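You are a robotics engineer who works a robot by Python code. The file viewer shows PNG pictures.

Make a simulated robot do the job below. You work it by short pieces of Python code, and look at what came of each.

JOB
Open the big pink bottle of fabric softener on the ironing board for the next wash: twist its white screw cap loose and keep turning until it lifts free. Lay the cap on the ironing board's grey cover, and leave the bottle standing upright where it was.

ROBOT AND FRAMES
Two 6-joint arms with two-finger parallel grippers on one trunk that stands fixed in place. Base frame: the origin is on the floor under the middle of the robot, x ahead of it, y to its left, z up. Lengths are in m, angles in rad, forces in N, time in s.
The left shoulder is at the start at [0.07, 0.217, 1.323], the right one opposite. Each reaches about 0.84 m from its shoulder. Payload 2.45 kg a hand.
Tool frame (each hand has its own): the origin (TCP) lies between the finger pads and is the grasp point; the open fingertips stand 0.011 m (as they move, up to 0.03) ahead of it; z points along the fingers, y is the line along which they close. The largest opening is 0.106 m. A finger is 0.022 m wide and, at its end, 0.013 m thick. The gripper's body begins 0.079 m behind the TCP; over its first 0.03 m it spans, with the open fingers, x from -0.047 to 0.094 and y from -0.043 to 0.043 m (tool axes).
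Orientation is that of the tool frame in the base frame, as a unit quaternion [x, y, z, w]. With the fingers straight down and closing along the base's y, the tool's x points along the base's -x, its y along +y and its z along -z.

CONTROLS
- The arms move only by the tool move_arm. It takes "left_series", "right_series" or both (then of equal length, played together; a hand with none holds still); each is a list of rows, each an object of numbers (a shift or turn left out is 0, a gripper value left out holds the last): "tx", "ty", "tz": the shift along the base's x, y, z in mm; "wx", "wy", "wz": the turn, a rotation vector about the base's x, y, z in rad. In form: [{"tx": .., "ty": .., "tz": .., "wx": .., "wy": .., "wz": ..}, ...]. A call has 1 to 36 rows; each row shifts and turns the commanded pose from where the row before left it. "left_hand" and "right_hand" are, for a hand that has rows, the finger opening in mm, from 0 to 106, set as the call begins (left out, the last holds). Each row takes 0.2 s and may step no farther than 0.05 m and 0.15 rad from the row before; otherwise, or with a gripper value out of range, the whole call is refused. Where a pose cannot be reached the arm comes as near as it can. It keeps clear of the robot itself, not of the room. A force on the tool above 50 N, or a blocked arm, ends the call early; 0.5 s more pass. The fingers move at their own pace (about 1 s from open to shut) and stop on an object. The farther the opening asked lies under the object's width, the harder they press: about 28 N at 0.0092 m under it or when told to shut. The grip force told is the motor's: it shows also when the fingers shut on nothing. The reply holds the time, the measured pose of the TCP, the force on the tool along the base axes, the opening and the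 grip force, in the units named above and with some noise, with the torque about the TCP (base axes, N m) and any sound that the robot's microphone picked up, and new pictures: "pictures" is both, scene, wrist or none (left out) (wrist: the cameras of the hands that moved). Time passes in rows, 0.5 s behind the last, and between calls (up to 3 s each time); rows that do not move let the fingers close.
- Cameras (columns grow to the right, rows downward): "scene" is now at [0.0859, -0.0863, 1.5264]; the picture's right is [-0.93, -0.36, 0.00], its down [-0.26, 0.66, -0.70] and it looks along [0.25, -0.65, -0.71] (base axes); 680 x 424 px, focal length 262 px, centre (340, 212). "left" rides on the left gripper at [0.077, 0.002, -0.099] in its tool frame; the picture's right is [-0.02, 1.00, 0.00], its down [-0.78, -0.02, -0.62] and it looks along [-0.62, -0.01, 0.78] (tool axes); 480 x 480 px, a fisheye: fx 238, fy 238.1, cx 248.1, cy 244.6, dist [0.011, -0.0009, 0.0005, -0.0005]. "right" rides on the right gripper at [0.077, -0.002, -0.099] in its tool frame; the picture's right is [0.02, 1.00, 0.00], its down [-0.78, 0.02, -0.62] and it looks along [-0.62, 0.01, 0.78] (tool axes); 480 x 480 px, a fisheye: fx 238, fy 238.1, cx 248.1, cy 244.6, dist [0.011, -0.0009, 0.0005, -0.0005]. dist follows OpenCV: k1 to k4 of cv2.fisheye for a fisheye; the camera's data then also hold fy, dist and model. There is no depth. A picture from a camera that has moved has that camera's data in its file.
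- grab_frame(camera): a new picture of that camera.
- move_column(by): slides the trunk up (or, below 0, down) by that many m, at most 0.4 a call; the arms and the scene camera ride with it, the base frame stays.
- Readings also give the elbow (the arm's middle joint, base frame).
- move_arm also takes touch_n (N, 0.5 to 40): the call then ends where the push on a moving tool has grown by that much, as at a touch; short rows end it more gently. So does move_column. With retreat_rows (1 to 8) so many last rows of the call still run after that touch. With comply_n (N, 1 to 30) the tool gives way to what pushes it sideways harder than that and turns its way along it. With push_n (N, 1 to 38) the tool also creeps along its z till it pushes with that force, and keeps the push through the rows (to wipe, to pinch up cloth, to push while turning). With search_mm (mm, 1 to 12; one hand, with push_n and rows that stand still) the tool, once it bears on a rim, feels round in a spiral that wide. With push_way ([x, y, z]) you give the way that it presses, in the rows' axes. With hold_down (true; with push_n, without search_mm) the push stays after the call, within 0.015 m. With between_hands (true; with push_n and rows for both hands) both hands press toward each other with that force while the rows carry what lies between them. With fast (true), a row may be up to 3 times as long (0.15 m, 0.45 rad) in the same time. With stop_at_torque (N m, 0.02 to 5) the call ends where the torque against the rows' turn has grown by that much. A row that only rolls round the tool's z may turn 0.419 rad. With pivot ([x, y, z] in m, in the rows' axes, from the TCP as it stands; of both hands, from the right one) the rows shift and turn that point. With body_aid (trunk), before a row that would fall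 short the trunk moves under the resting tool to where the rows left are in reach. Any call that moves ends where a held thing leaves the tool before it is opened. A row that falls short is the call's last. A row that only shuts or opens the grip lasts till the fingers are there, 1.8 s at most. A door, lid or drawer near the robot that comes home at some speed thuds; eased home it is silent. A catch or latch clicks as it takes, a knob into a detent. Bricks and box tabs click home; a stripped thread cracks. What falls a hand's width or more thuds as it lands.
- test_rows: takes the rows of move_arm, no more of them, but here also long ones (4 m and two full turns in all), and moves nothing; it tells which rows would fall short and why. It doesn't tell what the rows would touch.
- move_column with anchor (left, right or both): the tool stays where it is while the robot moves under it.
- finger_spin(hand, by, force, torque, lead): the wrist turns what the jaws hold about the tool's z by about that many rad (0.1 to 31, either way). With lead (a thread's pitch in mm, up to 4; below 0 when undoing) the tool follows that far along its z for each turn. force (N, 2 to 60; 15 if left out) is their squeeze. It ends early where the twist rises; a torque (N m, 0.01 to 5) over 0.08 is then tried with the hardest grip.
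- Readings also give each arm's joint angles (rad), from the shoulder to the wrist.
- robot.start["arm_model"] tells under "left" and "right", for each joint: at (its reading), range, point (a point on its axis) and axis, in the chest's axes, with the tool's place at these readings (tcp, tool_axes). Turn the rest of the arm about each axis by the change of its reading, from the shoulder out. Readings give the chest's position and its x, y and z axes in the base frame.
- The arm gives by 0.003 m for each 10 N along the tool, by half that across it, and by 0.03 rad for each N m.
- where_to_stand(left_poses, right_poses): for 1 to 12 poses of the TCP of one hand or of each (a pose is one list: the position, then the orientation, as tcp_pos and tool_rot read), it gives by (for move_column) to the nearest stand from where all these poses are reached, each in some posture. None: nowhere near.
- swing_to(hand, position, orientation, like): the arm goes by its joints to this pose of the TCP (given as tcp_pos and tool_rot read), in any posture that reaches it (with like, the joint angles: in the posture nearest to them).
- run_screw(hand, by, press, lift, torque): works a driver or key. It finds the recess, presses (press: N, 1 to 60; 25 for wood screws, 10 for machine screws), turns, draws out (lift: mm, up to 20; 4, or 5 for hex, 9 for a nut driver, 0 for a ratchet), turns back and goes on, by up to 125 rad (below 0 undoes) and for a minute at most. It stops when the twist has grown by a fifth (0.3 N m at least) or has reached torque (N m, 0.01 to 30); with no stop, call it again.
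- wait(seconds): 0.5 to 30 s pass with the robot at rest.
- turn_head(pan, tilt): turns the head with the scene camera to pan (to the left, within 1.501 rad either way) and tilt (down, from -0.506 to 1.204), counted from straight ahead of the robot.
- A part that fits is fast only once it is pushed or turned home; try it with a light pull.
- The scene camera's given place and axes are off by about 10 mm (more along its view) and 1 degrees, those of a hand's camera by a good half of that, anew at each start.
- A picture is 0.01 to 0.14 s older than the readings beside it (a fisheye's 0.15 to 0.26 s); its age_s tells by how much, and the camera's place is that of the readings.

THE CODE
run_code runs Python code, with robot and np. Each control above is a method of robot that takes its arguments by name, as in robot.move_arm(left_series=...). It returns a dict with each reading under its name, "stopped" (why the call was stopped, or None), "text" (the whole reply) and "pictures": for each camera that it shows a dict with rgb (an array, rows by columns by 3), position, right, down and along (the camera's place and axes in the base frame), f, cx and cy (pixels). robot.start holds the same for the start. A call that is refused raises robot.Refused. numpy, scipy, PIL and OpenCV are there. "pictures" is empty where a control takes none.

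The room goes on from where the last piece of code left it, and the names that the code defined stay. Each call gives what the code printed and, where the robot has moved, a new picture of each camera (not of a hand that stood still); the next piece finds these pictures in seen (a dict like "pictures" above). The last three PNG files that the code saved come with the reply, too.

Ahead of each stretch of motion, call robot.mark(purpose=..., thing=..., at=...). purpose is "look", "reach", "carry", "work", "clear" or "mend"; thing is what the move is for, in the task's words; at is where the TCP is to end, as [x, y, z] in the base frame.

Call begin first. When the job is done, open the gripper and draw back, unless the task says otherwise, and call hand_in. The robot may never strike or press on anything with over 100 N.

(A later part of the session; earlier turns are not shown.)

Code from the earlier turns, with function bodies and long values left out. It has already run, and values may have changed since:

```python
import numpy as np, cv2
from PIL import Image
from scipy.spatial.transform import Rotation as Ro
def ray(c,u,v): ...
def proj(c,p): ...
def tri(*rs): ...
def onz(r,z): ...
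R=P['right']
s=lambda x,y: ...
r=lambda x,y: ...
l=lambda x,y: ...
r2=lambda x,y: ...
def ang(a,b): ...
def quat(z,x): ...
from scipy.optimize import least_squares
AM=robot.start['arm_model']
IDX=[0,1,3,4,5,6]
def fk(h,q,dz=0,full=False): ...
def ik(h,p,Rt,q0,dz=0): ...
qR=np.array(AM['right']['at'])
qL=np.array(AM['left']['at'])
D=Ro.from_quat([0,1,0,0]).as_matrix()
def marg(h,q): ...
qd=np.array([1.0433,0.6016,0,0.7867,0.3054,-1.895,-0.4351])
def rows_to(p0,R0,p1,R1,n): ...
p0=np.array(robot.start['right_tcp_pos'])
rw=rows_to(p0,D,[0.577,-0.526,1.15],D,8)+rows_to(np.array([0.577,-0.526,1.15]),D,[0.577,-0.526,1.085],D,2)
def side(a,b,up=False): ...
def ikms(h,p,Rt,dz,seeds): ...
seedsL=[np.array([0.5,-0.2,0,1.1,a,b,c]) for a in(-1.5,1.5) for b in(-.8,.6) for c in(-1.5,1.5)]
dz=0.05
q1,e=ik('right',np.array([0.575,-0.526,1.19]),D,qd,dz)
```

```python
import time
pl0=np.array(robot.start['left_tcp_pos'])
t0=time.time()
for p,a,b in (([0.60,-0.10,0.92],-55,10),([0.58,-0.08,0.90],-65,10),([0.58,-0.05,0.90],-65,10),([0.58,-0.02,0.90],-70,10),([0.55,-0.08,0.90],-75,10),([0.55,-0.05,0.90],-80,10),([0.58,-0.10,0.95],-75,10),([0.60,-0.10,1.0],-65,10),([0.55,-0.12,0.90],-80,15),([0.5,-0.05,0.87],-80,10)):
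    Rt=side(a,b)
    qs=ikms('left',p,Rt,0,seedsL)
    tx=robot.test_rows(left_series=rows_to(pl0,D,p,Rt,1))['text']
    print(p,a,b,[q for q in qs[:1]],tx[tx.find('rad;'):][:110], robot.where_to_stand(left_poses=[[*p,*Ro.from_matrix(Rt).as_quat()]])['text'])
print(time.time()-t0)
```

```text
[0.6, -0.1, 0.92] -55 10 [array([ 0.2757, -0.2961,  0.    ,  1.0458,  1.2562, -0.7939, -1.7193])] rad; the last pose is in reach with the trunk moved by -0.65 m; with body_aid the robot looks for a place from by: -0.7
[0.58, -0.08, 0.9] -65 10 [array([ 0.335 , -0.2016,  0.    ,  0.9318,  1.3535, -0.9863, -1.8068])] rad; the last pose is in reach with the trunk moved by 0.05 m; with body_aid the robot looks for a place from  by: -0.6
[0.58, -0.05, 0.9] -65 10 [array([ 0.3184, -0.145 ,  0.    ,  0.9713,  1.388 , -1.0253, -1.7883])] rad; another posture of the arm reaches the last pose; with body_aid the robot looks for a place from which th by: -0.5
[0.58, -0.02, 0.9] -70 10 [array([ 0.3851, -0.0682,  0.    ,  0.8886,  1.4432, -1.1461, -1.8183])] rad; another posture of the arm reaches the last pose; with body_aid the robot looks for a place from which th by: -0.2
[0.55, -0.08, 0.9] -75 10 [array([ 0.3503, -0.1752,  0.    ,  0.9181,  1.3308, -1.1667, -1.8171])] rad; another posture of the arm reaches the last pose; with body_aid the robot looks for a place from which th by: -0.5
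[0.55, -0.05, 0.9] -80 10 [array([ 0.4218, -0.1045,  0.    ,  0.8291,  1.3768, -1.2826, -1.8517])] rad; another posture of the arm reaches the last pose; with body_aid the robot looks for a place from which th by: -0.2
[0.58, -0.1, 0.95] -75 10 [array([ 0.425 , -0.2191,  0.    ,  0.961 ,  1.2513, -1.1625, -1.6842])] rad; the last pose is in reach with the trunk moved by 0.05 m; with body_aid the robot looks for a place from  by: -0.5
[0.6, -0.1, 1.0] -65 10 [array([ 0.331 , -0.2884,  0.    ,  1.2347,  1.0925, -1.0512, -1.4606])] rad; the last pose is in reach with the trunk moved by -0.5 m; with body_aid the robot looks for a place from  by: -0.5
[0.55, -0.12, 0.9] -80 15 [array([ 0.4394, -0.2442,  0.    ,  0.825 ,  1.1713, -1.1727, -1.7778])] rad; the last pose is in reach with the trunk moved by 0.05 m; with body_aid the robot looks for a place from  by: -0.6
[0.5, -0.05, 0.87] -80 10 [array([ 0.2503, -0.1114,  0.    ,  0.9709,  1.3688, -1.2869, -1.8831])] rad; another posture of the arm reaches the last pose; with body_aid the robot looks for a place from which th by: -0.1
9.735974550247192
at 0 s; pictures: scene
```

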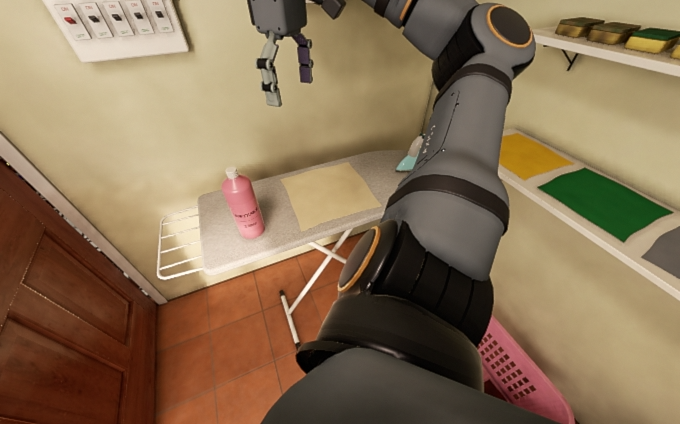

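```python
def probe(h,p,Rt):
    st=pl0 if h=='left' else p0
    tx=robot.test_rows(**{h+'_series':rows_to(st,D,p,Rt,1)})['text']
    return 'OK' if ('another posture' in tx or 'every row' in tx) else tx[tx.find('rad;'):][5:70]
for p in ([0.60,-0.08,1.0],[0.60,-0.06,1.0],[0.60,-0.04,1.0],[0.58,-0.08,0.97],[0.58,-0.06,0.97],[0.56,-0.08,0.95],[0.56,-0.10,0.95],[0.62,-0.08,1.04],[0.62,-0.06,1.04],[0.63,-0.08,1.07]):
    q,e=ik('right',np.array(p),D,qd,0);print('R',p,q,round(e,4),probe('right',p,D))
for p,a,b in (([0.60,-0.08,0.89],-65,15),([0.60,-0.09,0.89],-65,15),([0.60,-0.08,0.89],-70,15),([0.60,-0.10,0.89],-70,15),([0.60,-0.08,0.89],-70,20),([0.58,-0.08,0.87],-70,15),([0.58,-0.10,0.87],-70,15),([0.62,-0.08,0.93],-70,15),([0.62,-0.10,0.93],-70,15),([0.60,-0.08,0.89],-65,10)):
    Rt=side(a,b);qs=ikms('left',p,Rt,0,seedsL);print('L',p,a,b,qs[:1],probe('left',p,Rt))
```

```text
R [0.6, -0.08, 1.0] [ 0.7767 -0.2959  0.      1.1038 -0.221  -1.895   0.1392] 0.0 OK
R [0.6, -0.06, 1.0] [ 0.792  -0.333   0.      1.0648 -0.243  -1.8762  0.1672] 0.0 no clear posture reaches the last pose from here; it does with th
R [0.6, -0.04, 1.0] [ 0.8109 -0.3677  0.      1.019  -0.2607 -1.8547  0.1979] 0.0 no clear posture reaches the last pose from here; it does with th
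R [0.58, -0.08, 0.97] [ 0.6655 -0.3125  0.      1.1895 -0.2556 -1.8696  0.1203] 0.0 no clear posture reaches the last pose from here; it does with th
R [0.58, -0.06, 0.97] [ 0.6786 -0.3515  0.      1.153  -0.2825 -1.8514  0.1462] 0.0 no clear posture reaches the last pose from here; it does with th
R [0.56, -0.08, 0.95] [ 0.5695 -0.3317  0.      1.2744 -0.2899 -1.8577  0.0996] 0.0 no clear posture reaches the last pose from here; it does with th
R [0.56, -0.1, 0.95] [ 0.5607 -0.288   0.      1.3039 -0.2547 -1.8741  0.0789] 0.0 no clear posture reaches the last pose from here; it does with th
R [0.62, -0.08, 1.04] [ 0.9101 -0.2796  0.      1.0038 -0.1816 -1.9272  0.1591] 0.0 OK
R [0.62, -0.06, 1.04] [ 0.9282 -0.3148  0.      0.9611 -0.1977 -1.9069  0.1892] 0.0 OK
R [0.63, -0.08, 1.07] [ 0.9975 -0.2714  0.      0.9451 -0.1573 -1.9548  0.1704] 0.0 OK
L [0.6, -0.08, 0.89] -65 15 [array([ 0.4275, -0.1994,  0.    ,  0.8254,  1.2718, -0.9513, -1.7628])] OK
L [0.6, -0.09, 0.89] -65 15 [array([ 0.4365, -0.2167,  0.    ,  0.8057,  1.2651, -0.9355, -1.7707])] the last pose is in reach with the trunk moved by 0.05 m; with bo
L [0.6, -0.08, 0.89] -70 15 [array([ 0.5174, -0.1773,  0.    ,  0.6928,  1.3056, -1.0255, -1.8255])] OK
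L [0.6, -0.1, 0.89] -70 15 [array([ 0.5413, -0.2101,  0.    ,  0.6436,  1.2998, -0.991 , -1.8458])] OK
L [0.6, -0.08, 0.89] -70 20 [array([ 0.4882, -0.1939,  0.    ,  0.7953,  1.1461, -1.0262, -1.6887])] OK
L [0.58, -0.08, 0.87] -70 15 [array([ 0.4561, -0.1788,  0.    ,  0.7189,  1.3175, -1.0223, -1.866 ])] OK
L [0.58, -0.1, 0.87] -70 15 [array([ 0.4786, -0.212 ,  0.    ,  0.6721,  1.3102, -0.9888, -1.8858])] OK
L [0.62, -0.08, 0.93] -70 15 [array([ 0.5402, -0.1835,  0.    ,  0.7899,  1.236 , -1.0538, -1.6905])] OK
L [0.62, -0.1, 0.93] -70 15 [array([ 0.5596, -0.2176,  0.    ,  0.7485,  1.2222, -1.0207, -1.7045])] OK
L [0.6, -0.08, 0.89] -65 10 [array([ 0.4628, -0.1844,  0.    ,  0.712 ,  1.4452, -0.964 , -1.9179])] OK
at 0 s; pictures: scene
```

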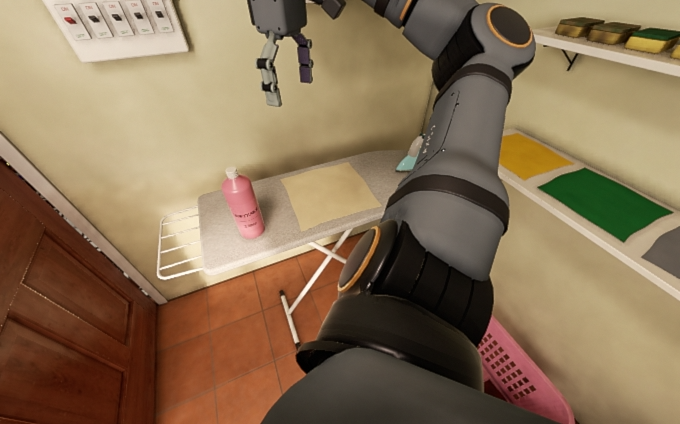

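```python
print('cabinet',onz(l(835,5),0),onz(l(915,90),0),onz(l(1035,292),0), 'white leg',onz(l(1040,320),0))
dz=0.05
RL=side(-65,15);WL=np.array([0.62,-0.085,0.96])
for back in (0,0.06,0.11):
    print(back,ikms('left',WL-RL[:,2]*back,RL,dz,seedsL))
for qg in ikms('left',WL-RL[:,2]*0.11,RL,dz,seedsL):
  print(qg)
  for t in np.linspace(0,1,11):
    p,Rm,pts=fk('left',qL+(qg-qL)*t,dz,True);print('  ',round(t,1),p,Rm[:,2],pts[3])
for u in (0,0.02,0.04): print(ik('right',np.array([0.62,-0.085,1.08+u]),D,qd,dz))
Image.fromarray(R['rgb']).crop((60,190,180,340)).resize((960,1200),Image.BICUBIC).save('a.png')
Image.fromarray(R['rgb']).crop((310,190,430,340)).resize((960,1200),Image.BICUBIC).save('b.png')
```

```text
cabinet [-0.1882  0.781   0.    ] [-0.0197  0.9638  0.    ] [0.3968 1.344  0.    ] white leg [0.4651 1.3764 0.    ]
0 [array([ 0.4965, -0.2056,  0.    ,  0.7851,  1.2551, -0.946 , -1.7254]), array([ 0.4968, -0.2056,  0.    ,  0.7844, -1.8863,  0.9455,  1.4159])]
0.06 [array([ 0.3297, -0.1261,  0.    ,  1.1028,  1.2251, -1.0609, -1.5804])]
0.11 [array([ 0.2338, -0.0366,  0.    ,  1.2833,  1.2705, -1.126 , -1.5044])]
[ 0.2338 -0.0366  0.      1.2833  1.2705 -1.126  -1.5044]
   0.0 [0.3983 0.337  1.2759] [ 0.001  0.    -1.   ] [0.1007 0.4246 1.5862]
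   0.1 [0.43   0.3508 1.2682] [ 0.1193 -0.1476 -0.9818] [0.0961 0.4692 1.5313]
   0.2 [0.4587 0.3647 1.2523] [ 0.2264 -0.281  -0.9326] [0.0946 0.4993 1.4673]
   0.3 [0.4847 0.3746 1.2266] [ 0.3182 -0.3956 -0.8615] [0.0966 0.5132 1.398 ]
   0.4 [0.5081 0.3758 1.1911] [ 0.3922 -0.4911 -0.7779] [0.1021 0.51   1.3277]
   0.5 [0.5293 0.3635 1.1477] [ 0.4466 -0.5701 -0.6896] [0.1108 0.4899 1.2605]
   0.6 [0.5481 0.3335 1.1   ] [ 0.4808 -0.6376 -0.6019] [0.1219 0.4541 1.2004]
   0.7 [0.5637 0.2828 1.0537] [ 0.4944 -0.6988 -0.5169] [0.1344 0.4046 1.1511]
   0.8 [0.5748 0.2107 1.0152] [ 0.4871 -0.7582 -0.4335] [0.1469 0.3444 1.1152]
   0.9 [0.5794 0.1188 0.9914] [ 0.4585 -0.8174 -0.3487] [0.158  0.2767 1.095 ]
   1.0 [0.5751 0.0113 0.9885] [ 0.4082 -0.8754 -0.2588] [0.1662 0.2057 1.0915]
(array([ 0.8939, -0.269 ,  0.    ,  1.0031, -0.1773, -1.9096,  0.1524]), np.float64(1.0791319064424895e-08))
(array([ 0.9192, -0.2718,  0.    ,  1.022 , -0.1762, -1.9535,  0.1518]), np.float64(1.4117236284852034e-12))
(array([ 0.948 , -0.2737,  0.    ,  1.035 , -0.1737, -1.995 ,  0.1523]), np.float64(3.643788411744015e-07))
at 0 s; pictures: a.png, b.png
```

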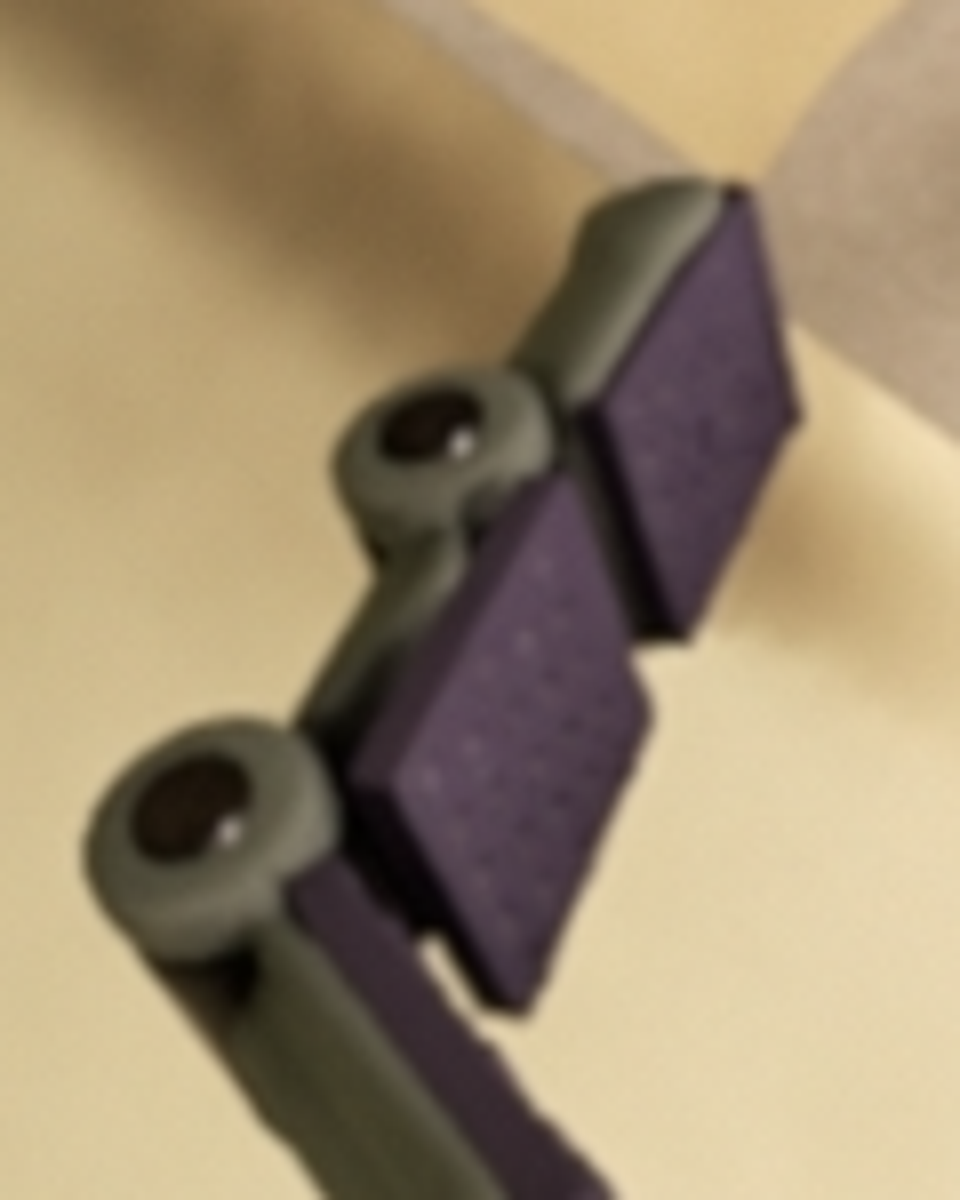

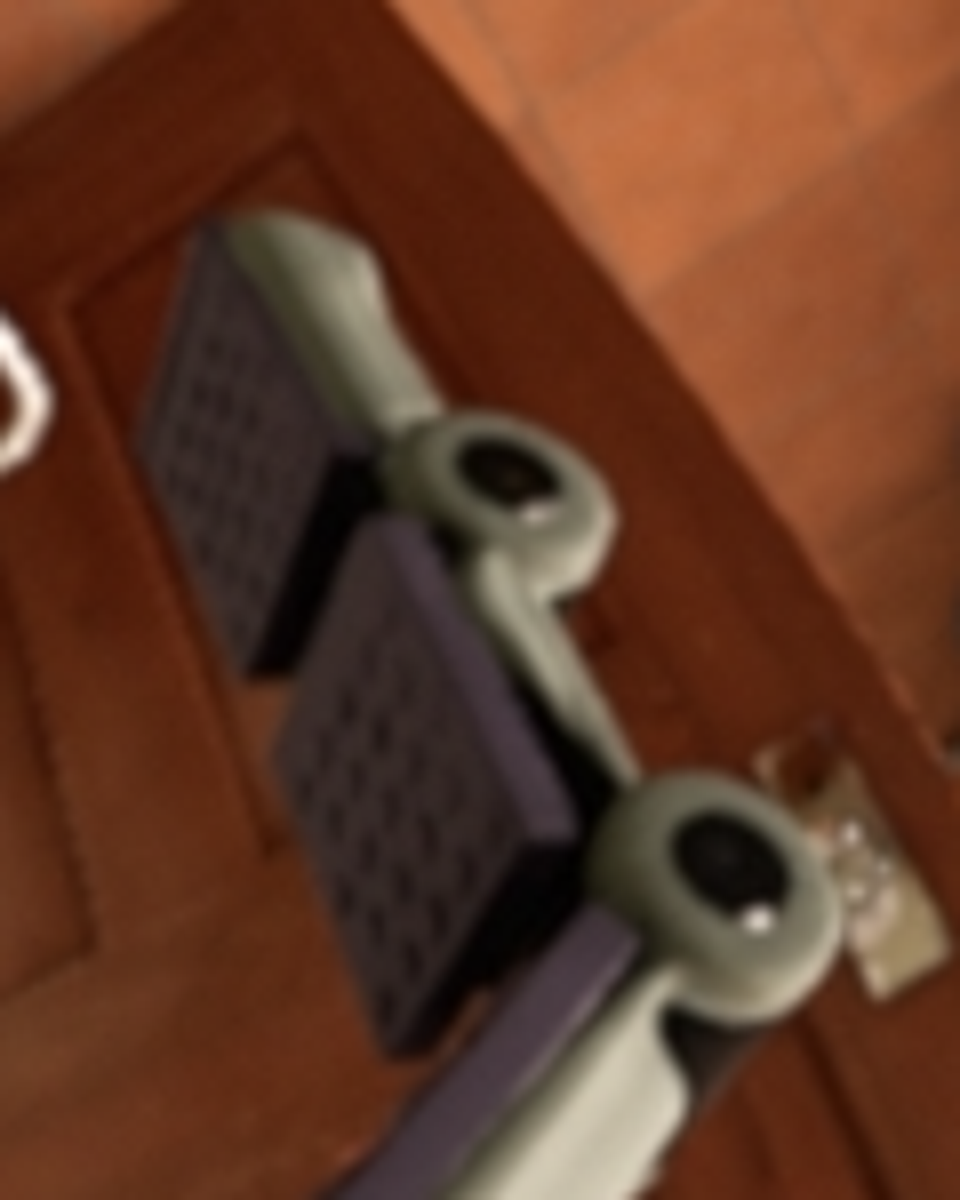

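```python
def totool(c,st,h):
    p=np.array(st[h+'_tcp_pos']);Rm=Ro.from_quat(st[h+'_tool_rot']).as_matrix()
    d=dict(c);d['position']=Rm.T@(c['position']-p)
    for k in('right','down','along'): d[k]=Rm.T@c[k]
    return d
RT=totool(R,robot.start,'right')
def ony(r_,y):
    o,d=r_;return o+d*(y-o[1])/d[1]
for pt in ((750,188),(803,418),(692,642),(603,407),(575,478),(654,712),(530,1017),(393,788)):
    print('a',ony(ray(RT,60+pt[0]/8-.5,190+pt[1]/8-.5),-0.053))
for pt in ((197,228),(137,440),(247,680),(333,457),(368,520),(270,757),(388,1057),(527,843)):
    print('b',ony(ray(RT,310+pt[0]/8-.5,190+pt[1]/8-.5),0.053))
robot.mark(purpose='reach',thing='white screw cap of the fabric softener bottle',at=[0.575,-0.526,1.175])
o=robot.move_column(by=0.05);print(o['text'])
q1,e=ik('right',np.array([0.575,-0.526,1.175]),D,qd,0.05)
o=robot.swing_to(hand='right',position=[0.575,-0.526,1.175],orientation=[0,1,0,0],like=list(q1));print(o['text'])
```

```text
a [ 0.0107 -0.053   0.0129]
a [-0.0099 -0.053   0.0127]
a [-0.0084 -0.053  -0.0137]
a [ 0.0123 -0.053  -0.0148]
a [ 0.0113 -0.053  -0.0203]
a [-0.0074 -0.053  -0.0211]
a [-0.0072 -0.053  -0.0452]
a [ 0.0128 -0.053  -0.0457]
b [0.0063 0.053  0.0182]
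b [-0.0145  0.053   0.0188]
b [-0.0121  0.053  -0.011 ]
b [ 0.0082  0.053  -0.0113]
b [ 0.0085  0.053  -0.0178]
b [-0.0128  0.053  -0.0176]
b [-0.0111  0.053  -0.0431]
b [ 0.0092  0.053  -0.0438]
t: 1.2
left_tcp_pos: [0.4015, 0.3369, 1.2736]
left_tool_rot: [0.0, 1.0, 0.001, -0.001]
left_contact_force: [-1.0, 0.4, 0.2]
left_moment: [0.0, -0.01, 0.02]
left_width: 0.1059
left_finger_force: 0.0
left_joint angles: [-0.014, 2.367, 0.0, 2.061, 2.299, -1.215, 0.36]
left_elbow: [0.1018, 0.4244, 1.5853]
right_tcp_pos: [0.3421, -0.518, 1.4068]
right_tool_rot: [-0.001, 1.0, 0.001, -0.001]
right_contact_force: [0.4, -1.0, -0.1]
right_moment: [0.02, 0.0, 0.0]
right_width: 0.1058
right_finger_force: 0.1
right_joint angles: [0.447, 1.922, 0.0, 1.595, 1.934, -2.009, 0.024]
right_elbow: [0.0502, -0.4957, 1.4804]
trunk travel left (down, up): [-0.846, 0.094]
chest position: [0.0033, -0.0021, 1.373]
chest axes: [[1.0, 0.0, -0.002], [0.0, 1.0, 0.0008], [0.002, -0.0008, 1.0]]
head pan, tilt: [-1.201, 0.792]
t: 4.2
left_tcp_pos: [0.4026, 0.3353, 1.2748]
left_tool_rot: [0.0, 1.0, 0.001, -0.001]
left_contact_force: [0.5, 0.6, -0.5]
left_moment: [0.0, 0.04, 0.01]
left_width: 0.1059
left_finger_force: 0.0
left_joint angles: [-0.005, 2.361, 0.0, 2.065, 2.295, -1.222, 0.363]
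left_elbow: [0.1002, 0.43, 1.5869]
right_tcp_pos: [0.5763, -0.526, 1.1734]
right_tool_rot: [0.001, 1.0, -0.001, 0.001]
right_contact_force: [0.8, -0.5, 0.4]
right_moment: [0.02, -0.01, 0.0]
right_width: 0.1058
right_finger_force: 0.1
right_joint angles: [1.087, 0.618, 0.0, 0.845, 0.3, -1.988, -0.435]
right_elbow: [0.3004, -0.3914, 1.2839]
trunk travel left (down, up): [-0.846, 0.094]
chest position: [0.004, -0.0013, 1.3725]
chest axes: [[1.0, 0.0001, -0.0027], [-0.0001, 1.0, 0.0006], [0.0027, -0.0006, 1.0]]
head pan, tilt: [-1.201, 0.792]
at 4 s; pictures: scene, right, left
```

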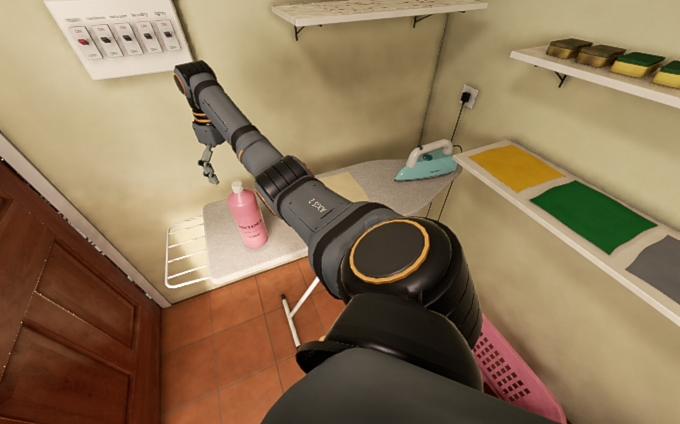

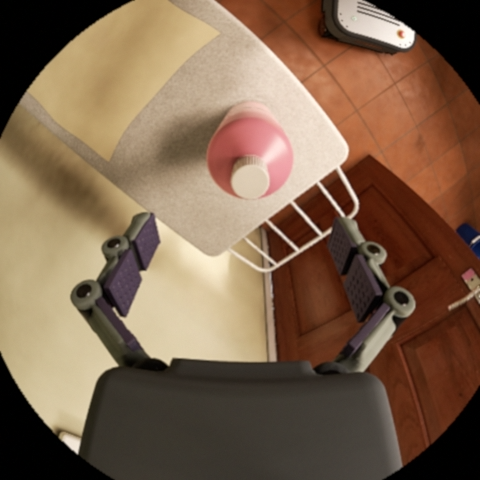

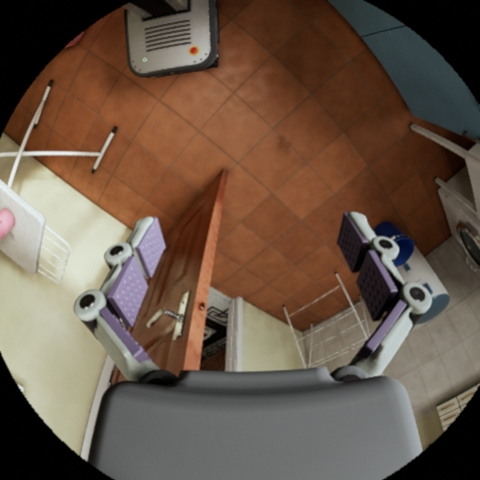

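```python
st1=o
R1=robot.grab_frame(camera='right')['pictures']['right'];S1=seen['scene']
print({k:v for k,v in R1.items() if k!='rgb'})
Image.fromarray(R1['rgb']).crop((190,90,310,210)).resize((1200,1200),Image.BICUBIC).save('a.png')
Image.fromarray(R['rgb']).crop((210,180,270,270)).resize((840,1260),Image.BICUBIC).save('b.png')
Image.fromarray(S1['rgb']).crop((185,140,295,260)).resize((1100,1200),Image.BICUBIC).save('c.png')
```

```text
{'position': array([ 0.4978, -0.5273,  1.2724]), 'right': array([-0.0215,  0.9998, -0.0009]), 'down': array([0.7812, 0.0174, 0.624 ]), 'along': array([ 0.6239,  0.0126, -0.7815]), 'f': 238.0, 'cx': 248.1, 'cy': 244.6, 'fy': 238.1, 'dist': array([ 0.011 , -0.0009,  0.0005, -0.0005]), 'model': 'fisheye', 'age_s': 0.186}
at 4 s; pictures: a.png, b.png, c.png
```

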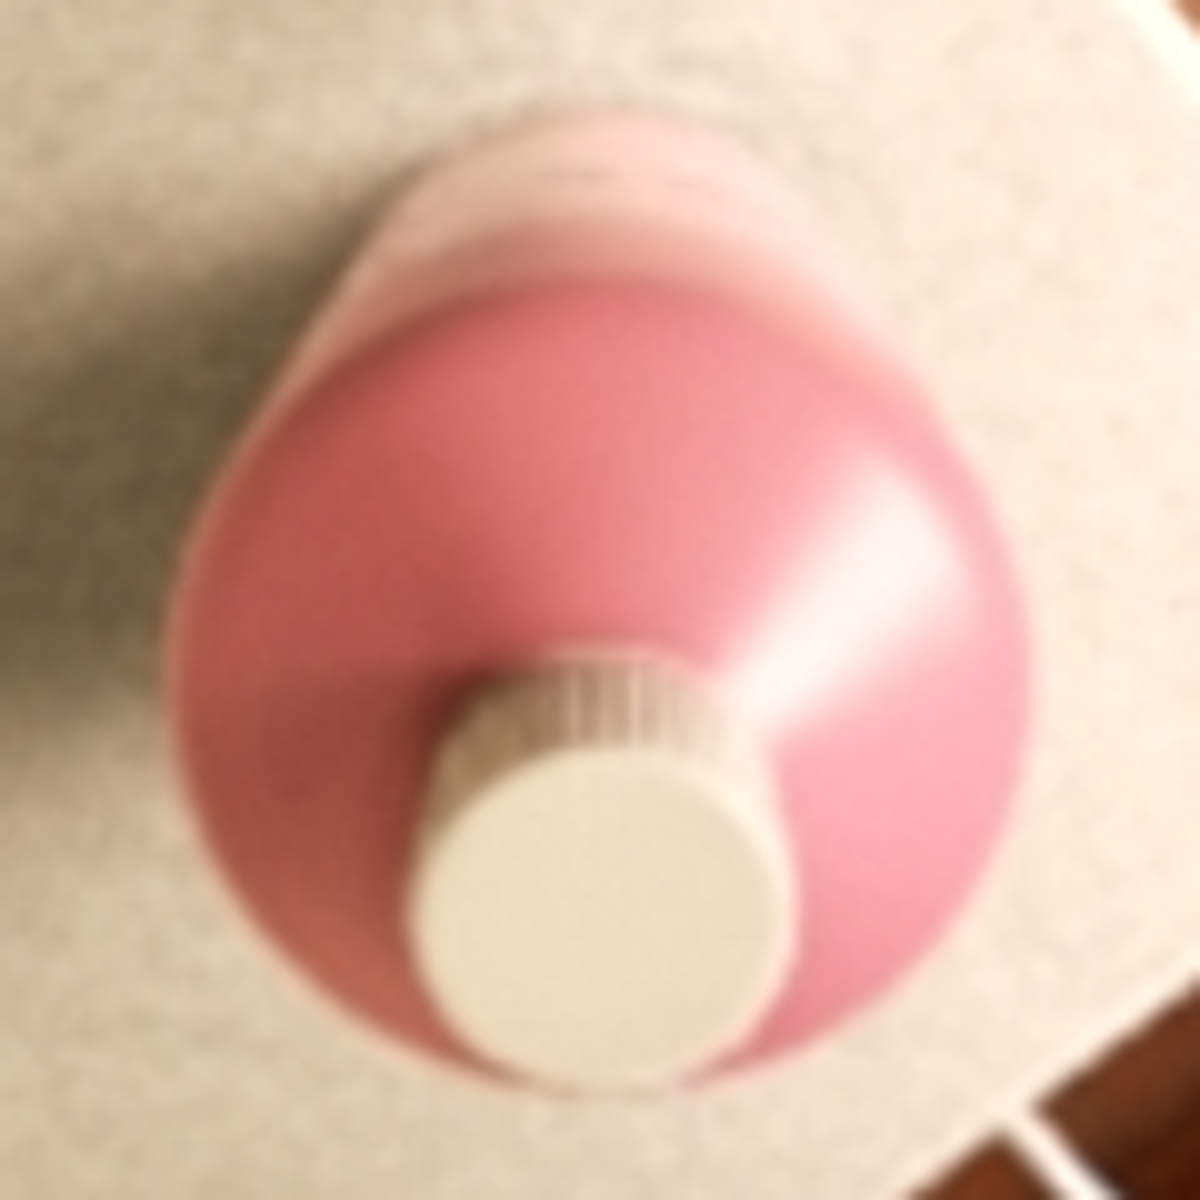

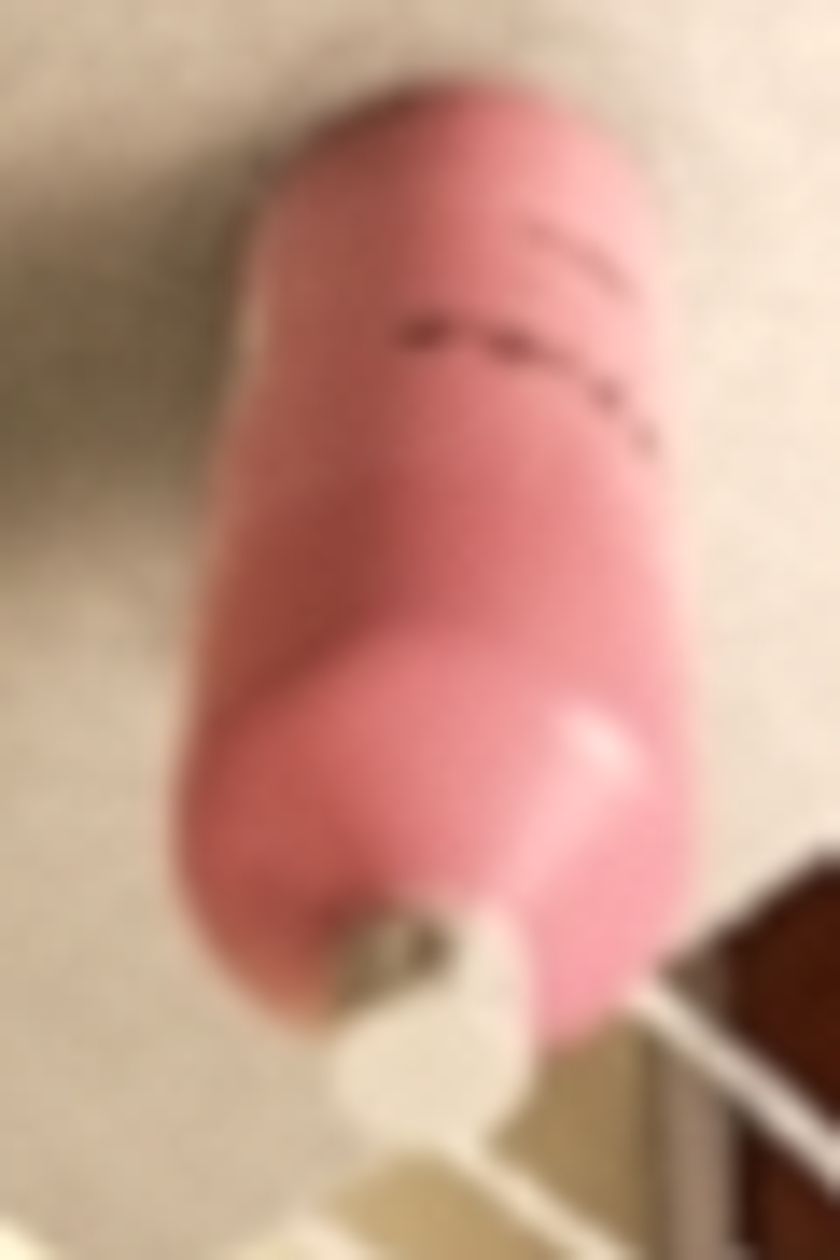

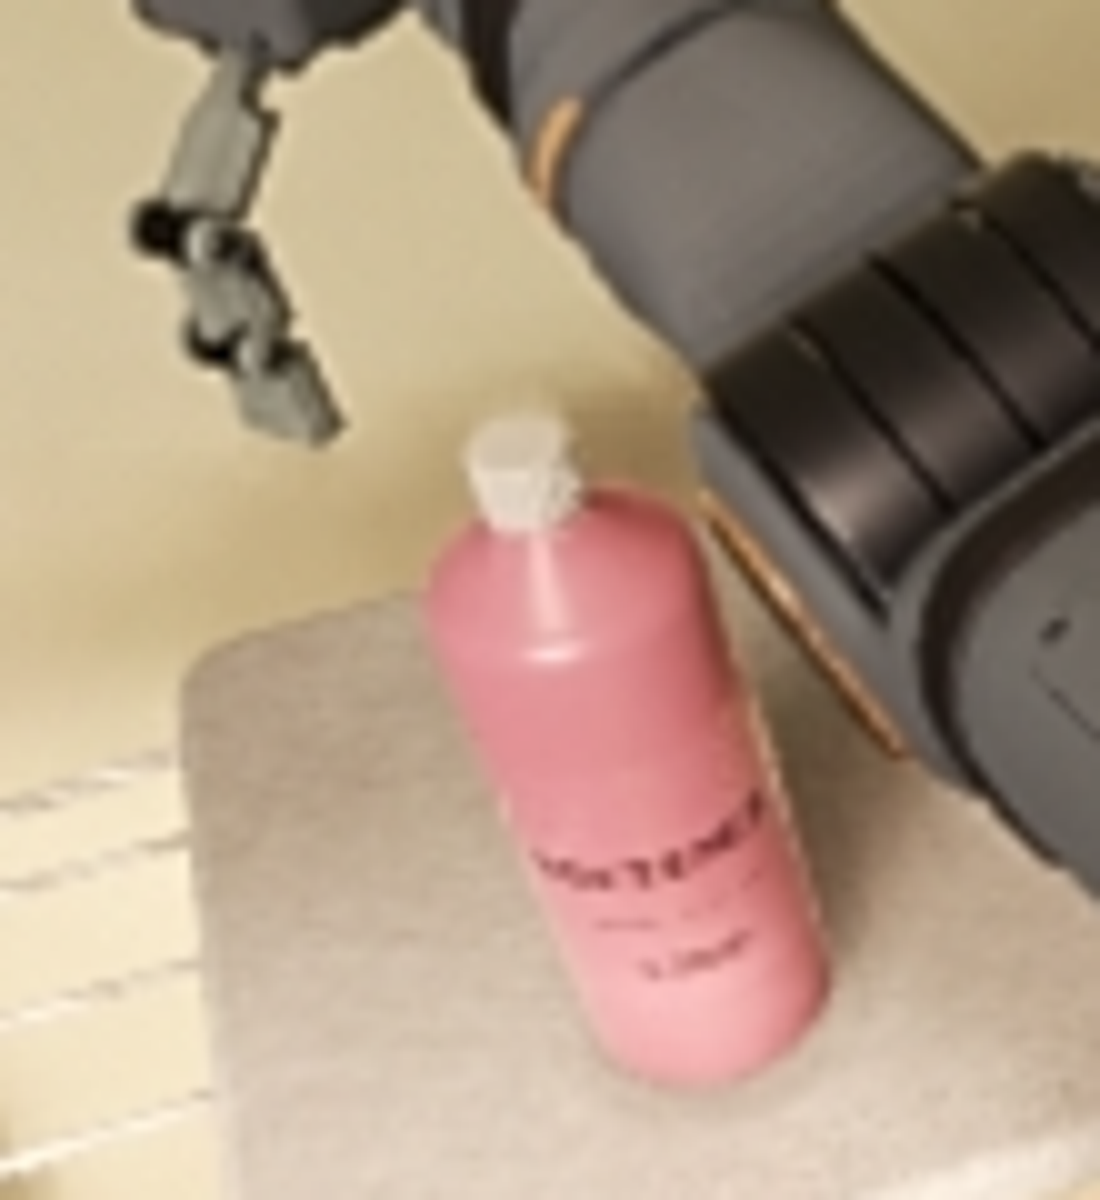

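```python
a1=lambda x,y:(190+x/10-.5,90+y/10-.5); b0=lambda x,y:(210+x/14-.5,180+y/14-.5)
capA=a1(603,920);capB=b0(432,1063)
print('cap',tri(ray(R1,*capA),ray(R,*capB)), tri(ray(R1,*capA),ray(S1,185+517/10-.5,140+441/10-.5)))
im0=cv2.cvtColor(R['rgb'],cv2.COLOR_RGB2GRAY);im1=cv2.cvtColor(R1['rgb'],cv2.COLOR_RGB2GRAY)
Image.fromarray(R1['rgb']).resize((1440,1440),Image.BICUBIC).save('a.png')
Image.fromarray(R['rgb']).resize((1440,1440),Image.BICUBIC).save('b.png')
```

```text
cap (array([ 0.5694, -0.5251,  1.107 ]), [0.0005, 0.0005]) (array([ 0.5742, -0.5241,  1.0978]), [0.0008, 0.0008])
at 4 s; pictures: a.png, b.png
```

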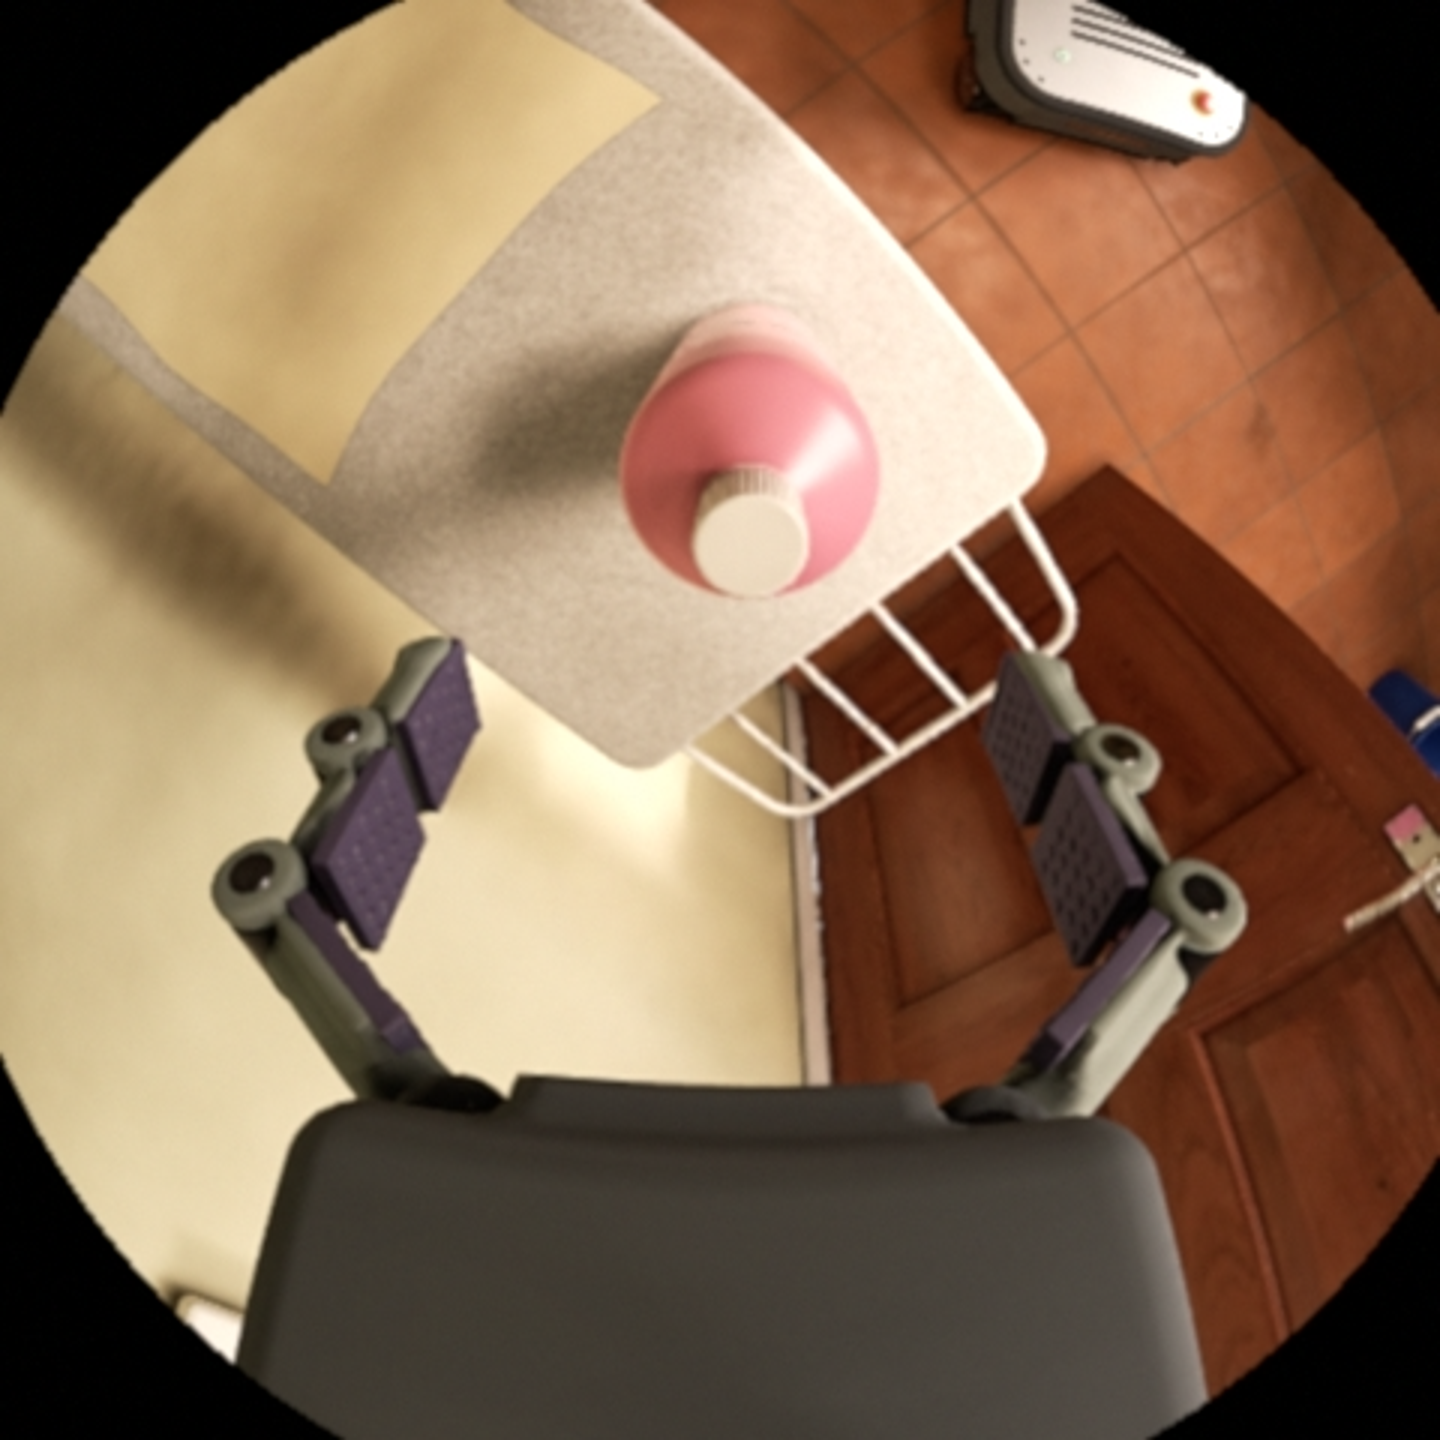

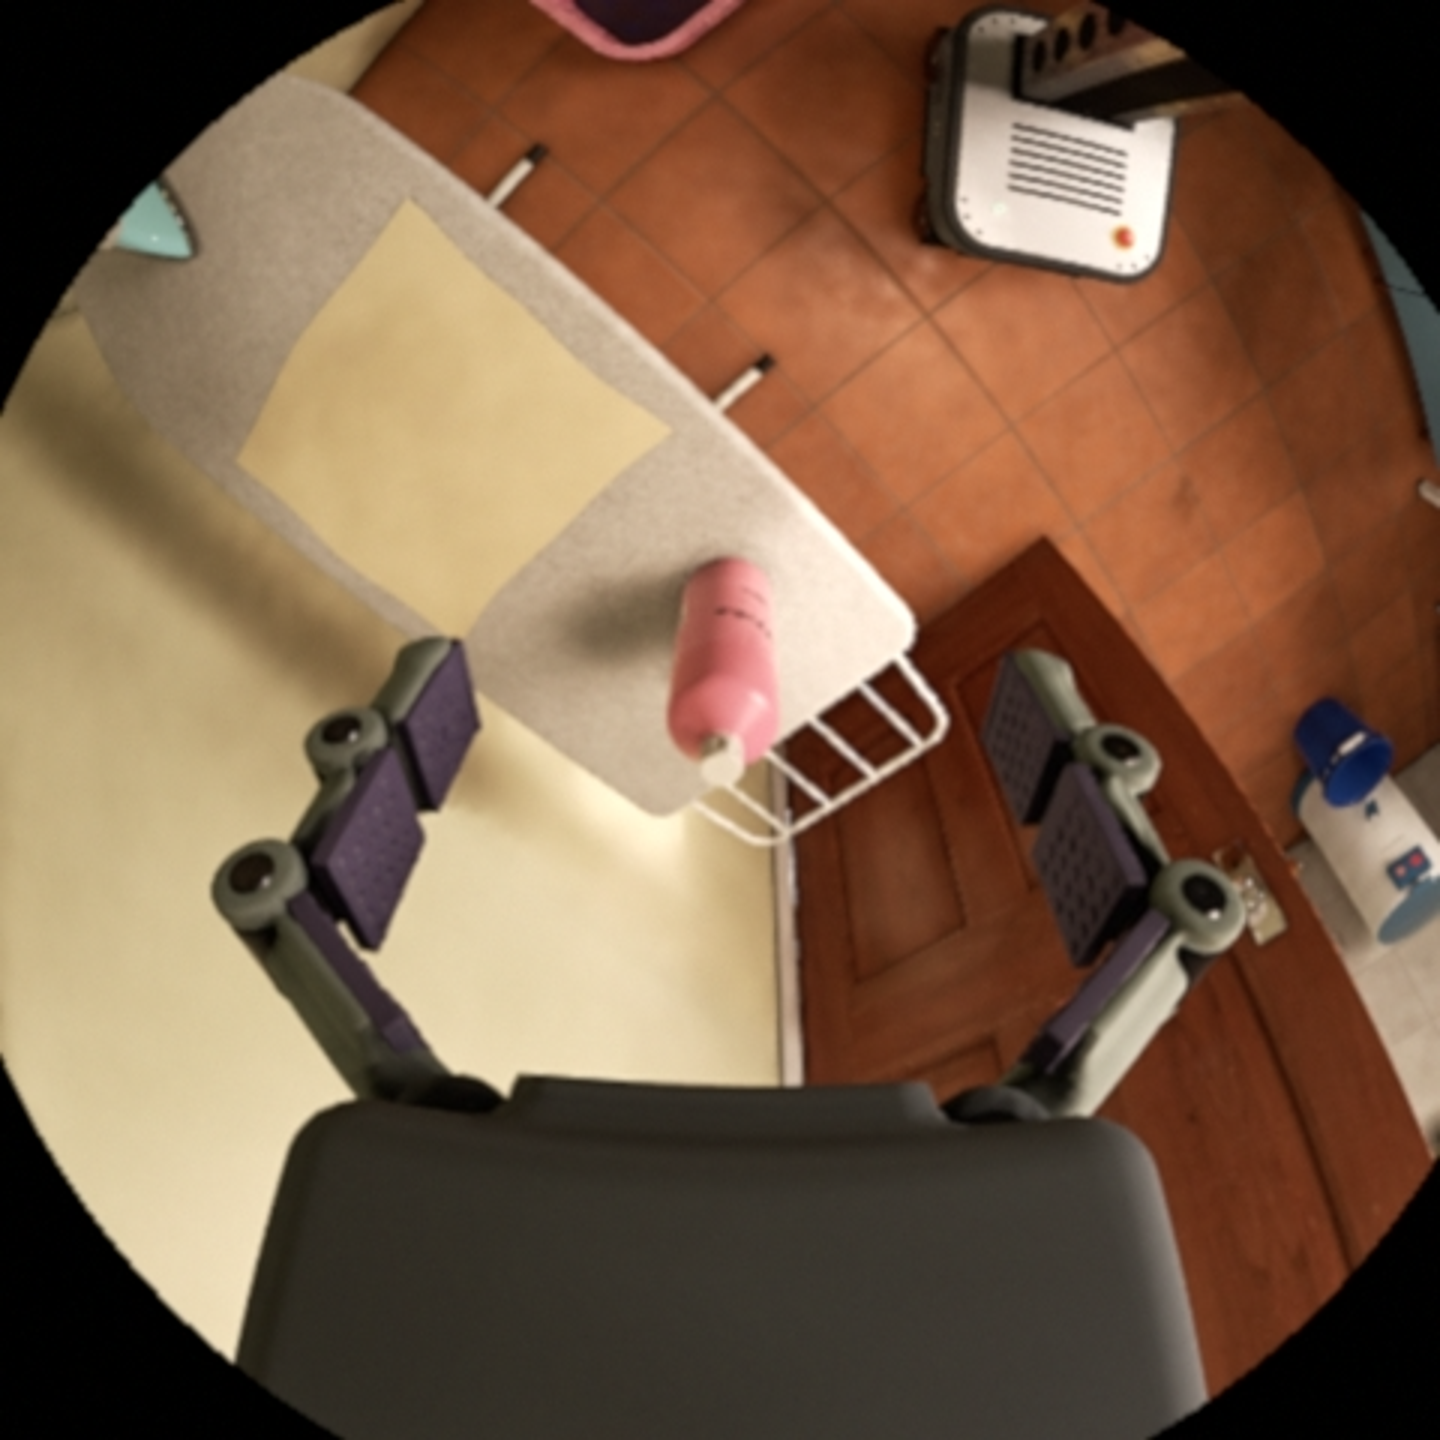

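```python
u3=lambda x,y:(x/3-.5,y/3-.5)
M=[(u3(674,430),u3(662,100)),(u3(1124,237),u3(1203,101)),(u3(1000,209),u3(1062,56)),(u3(1045,536),u3(1108,464)),
   (u3(873,776),u3(966,707)),(u3(828,805),u3(896,753)),(u3(785,832),u3(829,795)),(u3(1048,618),u3(1120,552)),(capB,capA),(u3(925,315),u3(975,197)),(u3(1010,427),u3(1072,332))]
padA=[(60+x/8-.5,190+y/8-.5) for x,y in ((750,188),(803,418),(692,642),(603,407),(575,478),(654,712),(530,1017),(393,788))]
padB=[(310+x/8-.5,190+y/8-.5) for x,y in ((197,228),(137,440),(247,680),(333,457),(368,520),(270,757),(388,1057),(527,843))]
def corr(c,x):
    # x: rotation and shift in camera axes
    B=np.c_[c['right'],c['down'],c['along']];u_,_,vt=np.linalg.svd(B);B=u_@vt
    B2=B@Ro.from_rotvec(x[:3]).as_matrix();d=dict(c)
    d['right'],d['down'],d['along']=B2.T;d['position']=c['position']+B@x[3:6];return d
X0=np.array([tri(ray(R,*a),ray(R1,*b))[0] for a,b in M]);print(X0)
def pads(g,y):
    hw,z1,z2,z3,z4=g[:5]
    return np.array([[hw,y,z1],[-hw,y,z1],[-hw,y,z2],[hw,y,z2],[hw,y,z3],[-hw,y,z3],[-hw,y,z4],[hw,y,z4]])
def res(v):
    x=v[:6];g=v[6:11];X=v[11:].reshape(-1,3)
    c0,c1,ct=corr(R,x),corr(R1,x),corr(RT,x)
    out=[((proj(c0,X)-[m[0] for m in M])/0.5).ravel(),((proj(c1,X)-[m[1] for m in M])/0.5).ravel(),
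      ((proj(ct,pads(g,-.0529))-padA)/0.8).ravel(),((proj(ct,pads(g,.0529))-padB)/0.8).ravel(),x[:3]/0.008,x[3:]/0.004,X[-2:,2]/0.005,[(g[1]-0.011)/0.002]]
    return np.concatenate(out)
sol=least_squares(res,np.r_[np.zeros(6),.0105,.012,-.013,-.02,-.045,X0.ravel()])
xR=sol.x[:6];print(xR,sol.x[6:11],sol.cost);print(sol.x[11:].reshape(-1,3))
cov=np.linalg.inv(sol.jac.T@sol.jac);print(np.sqrt(np.diag(cov))[:11],np.sqrt(np.diag(cov))[11+24:11+27])
print(res(sol.x).round(1))
```

```text
[[ 0.412  -0.5726  0.8691]
 [ 0.1499  0.1086  0.2541]
 [ 0.1485 -0.1152  0.2459]
 [ 0.8143  0.1665  0.0278]
 [ 0.7923 -0.3616  0.8636]
 [ 0.8319 -0.4096  0.8699]
 [ 0.866  -0.4576  0.8803]
 [ 0.9139  0.118   0.2331]
 [ 0.5694 -0.5251  1.107 ]
 [ 0.3653 -0.1649  0.0224]
 [ 0.5745  0.0355  0.0355]]
[ 0.0021  0.0071 -0.0065  0.0001  0.0015 -0.0013] [ 0.01    0.0118 -0.0147 -0.0212 -0.046 ] 27.531190998995047
[[ 0.4118 -0.5716  0.8705]
 [ 0.1411  0.1099  0.2547]
 [ 0.1419 -0.1147  0.2466]
 [ 0.8084  0.1782  0.0198]
 [ 0.7988 -0.3527  0.8546]
 [ 0.8431 -0.4005  0.857 ]
 [ 0.885  -0.4488  0.861 ]
 [ 0.9104  0.1308  0.2246]
 [ 0.5705 -0.5233  1.1065]
 [ 0.3588 -0.1555  0.0008]
 [ 0.5715  0.0559  0.001 ]]
[0.0037 0.0024 0.0018 0.0003 0.0012 0.0014 0.0001 0.0018 0.0018 0.0018
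 0.0018] [0.0019 0.0004 0.0048]
[-0.5  0.   0.3  0.2  0.2  0.1  0.3  0.2  0.6  0.8  0.5  0.7  0.3  0.4
 -0.1 -0.1 -1.3 -0.2  2.3  0.3  1.6  0.   0.3 -0.  -0.3 -0.1 -0.1 -0.1
 -0.2 -0.2 -0.4 -0.5 -0.4 -0.4 -0.2 -0.3  0.1  0.1  0.5  0.1 -2.  -0.2
 -1.4 -0.  -1.3 -0.6 -1.7 -1.9 -1.1  0.3  0.9  0.3 -0.7 -0.2  0.2  0.3
  0.5  0.9  2.   0.6  2.2 -0.9  2.  -0.  -0.3  0.3 -0.1 -0.7 -0.1  0.3
  0.2 -0.7 -1.2  1.2 -1.6 -0.3  0.3  0.9 -0.8  0.   0.4 -0.3  0.2  0.2
  0.4]
at 4 s; pictures: none, as the robot has not moved
```

```python
cmd={'right':[np.array([0.575,-0.526,1.175]),D.copy()]}
def ease(n):
    t=np.arange(n+1)/n;return t*t*(3-2*t)
def path_rows(h,pts,Rs=None):
    p,Rm=cmd[h];rows=[]
    for i,q in enumerate(pts):
        Rn=Rm if Rs is None else Rs[i]
        dp=(np.array(q)-p)*1000;w=Ro.from_matrix(Rn@Rm.T).as_rotvec()
        rows.append(dict(tx=float(dp[0]),ty=float(dp[1]),tz=float(dp[2]),wx=float(w[0]),wy=float(w[1]),wz=float(w[2])));p=np.array(q,float);Rm=Rn
    return rows,[p,Rm]
def line(h,p1,n,R1_=None,hold=0):
    p,Rm=cmd[h];e=ease(n)[1:];p1=np.array(p1,float)
    pts=[p+(p1-p)*t for t in e]+[p1]*hold
    Rs=None
    if R1_ is not None:
        w=Ro.from_matrix(R1_@Rm.T).as_rotvec();Rs=[Ro.from_rotvec(w*t).as_matrix()@Rm for t in e]+[R1_]*hold
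    return path_rows(h,pts,Rs)
def show(o):
    for h in('right','left'):
        print(h,o[h+'_tcp_pos'],o[h+'_tool_rot'],'F',o[h+'_contact_force'],'M',o[h+'_moment'],'w',o[h+'_width'],o[h+'_finger_force'],o[h+'_joint angles'])
    print('t',o['t'],'stopped',o['stopped'],'chest',o['chest position'],[ln for ln in o['text'].split('\n') if not ln.startswith(('left_','right_','t:','chest','head','trunk'))])
robot.mark(purpose='reach',thing='white screw cap of the fabric softener bottle',at=[0.572,-0.5235,1.128])
rw,new=line('right',[0.572,-0.5235,1.128],4)
o=robot.move_arm(right_series=rw,right_hand=48);cmd['right']=new;show(o)
g=robot.grab_frame(camera='right');R2=g['pictures']['right'];st2=o
Image.fromarray(R2['rgb']).crop((165,120,335,290)).resize((1360,1360),Image.BICUBIC).save('a.png')
```

```text
right [0.572, -0.5227, 1.1278] [0.001, 1.0, -0.001, -0.001] F [0.2, -0.5, 0.2] M [0.02, 0.0, -0.01] w 0.0478 0.0 [0.962, 0.625, 0.0, 0.895, 0.365, -1.925, -0.403]
left [0.4029, 0.3355, 1.2746] [0.0, 1.0, 0.001, -0.001] F [-0.3, 0.7, 0.3] M [0.0, 0.01, -0.02] w 0.1059 0.0 [-0.007, 2.361, 0.0, 2.063, 2.295, -1.22, 0.363]
t 6.4 stopped None chest [0.0041, -0.001, 1.3725] ["right joints allow a turn about the tool's z of: [3.316, -2.443]"]
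at 6 s; pictures: scene, right, a.png
```

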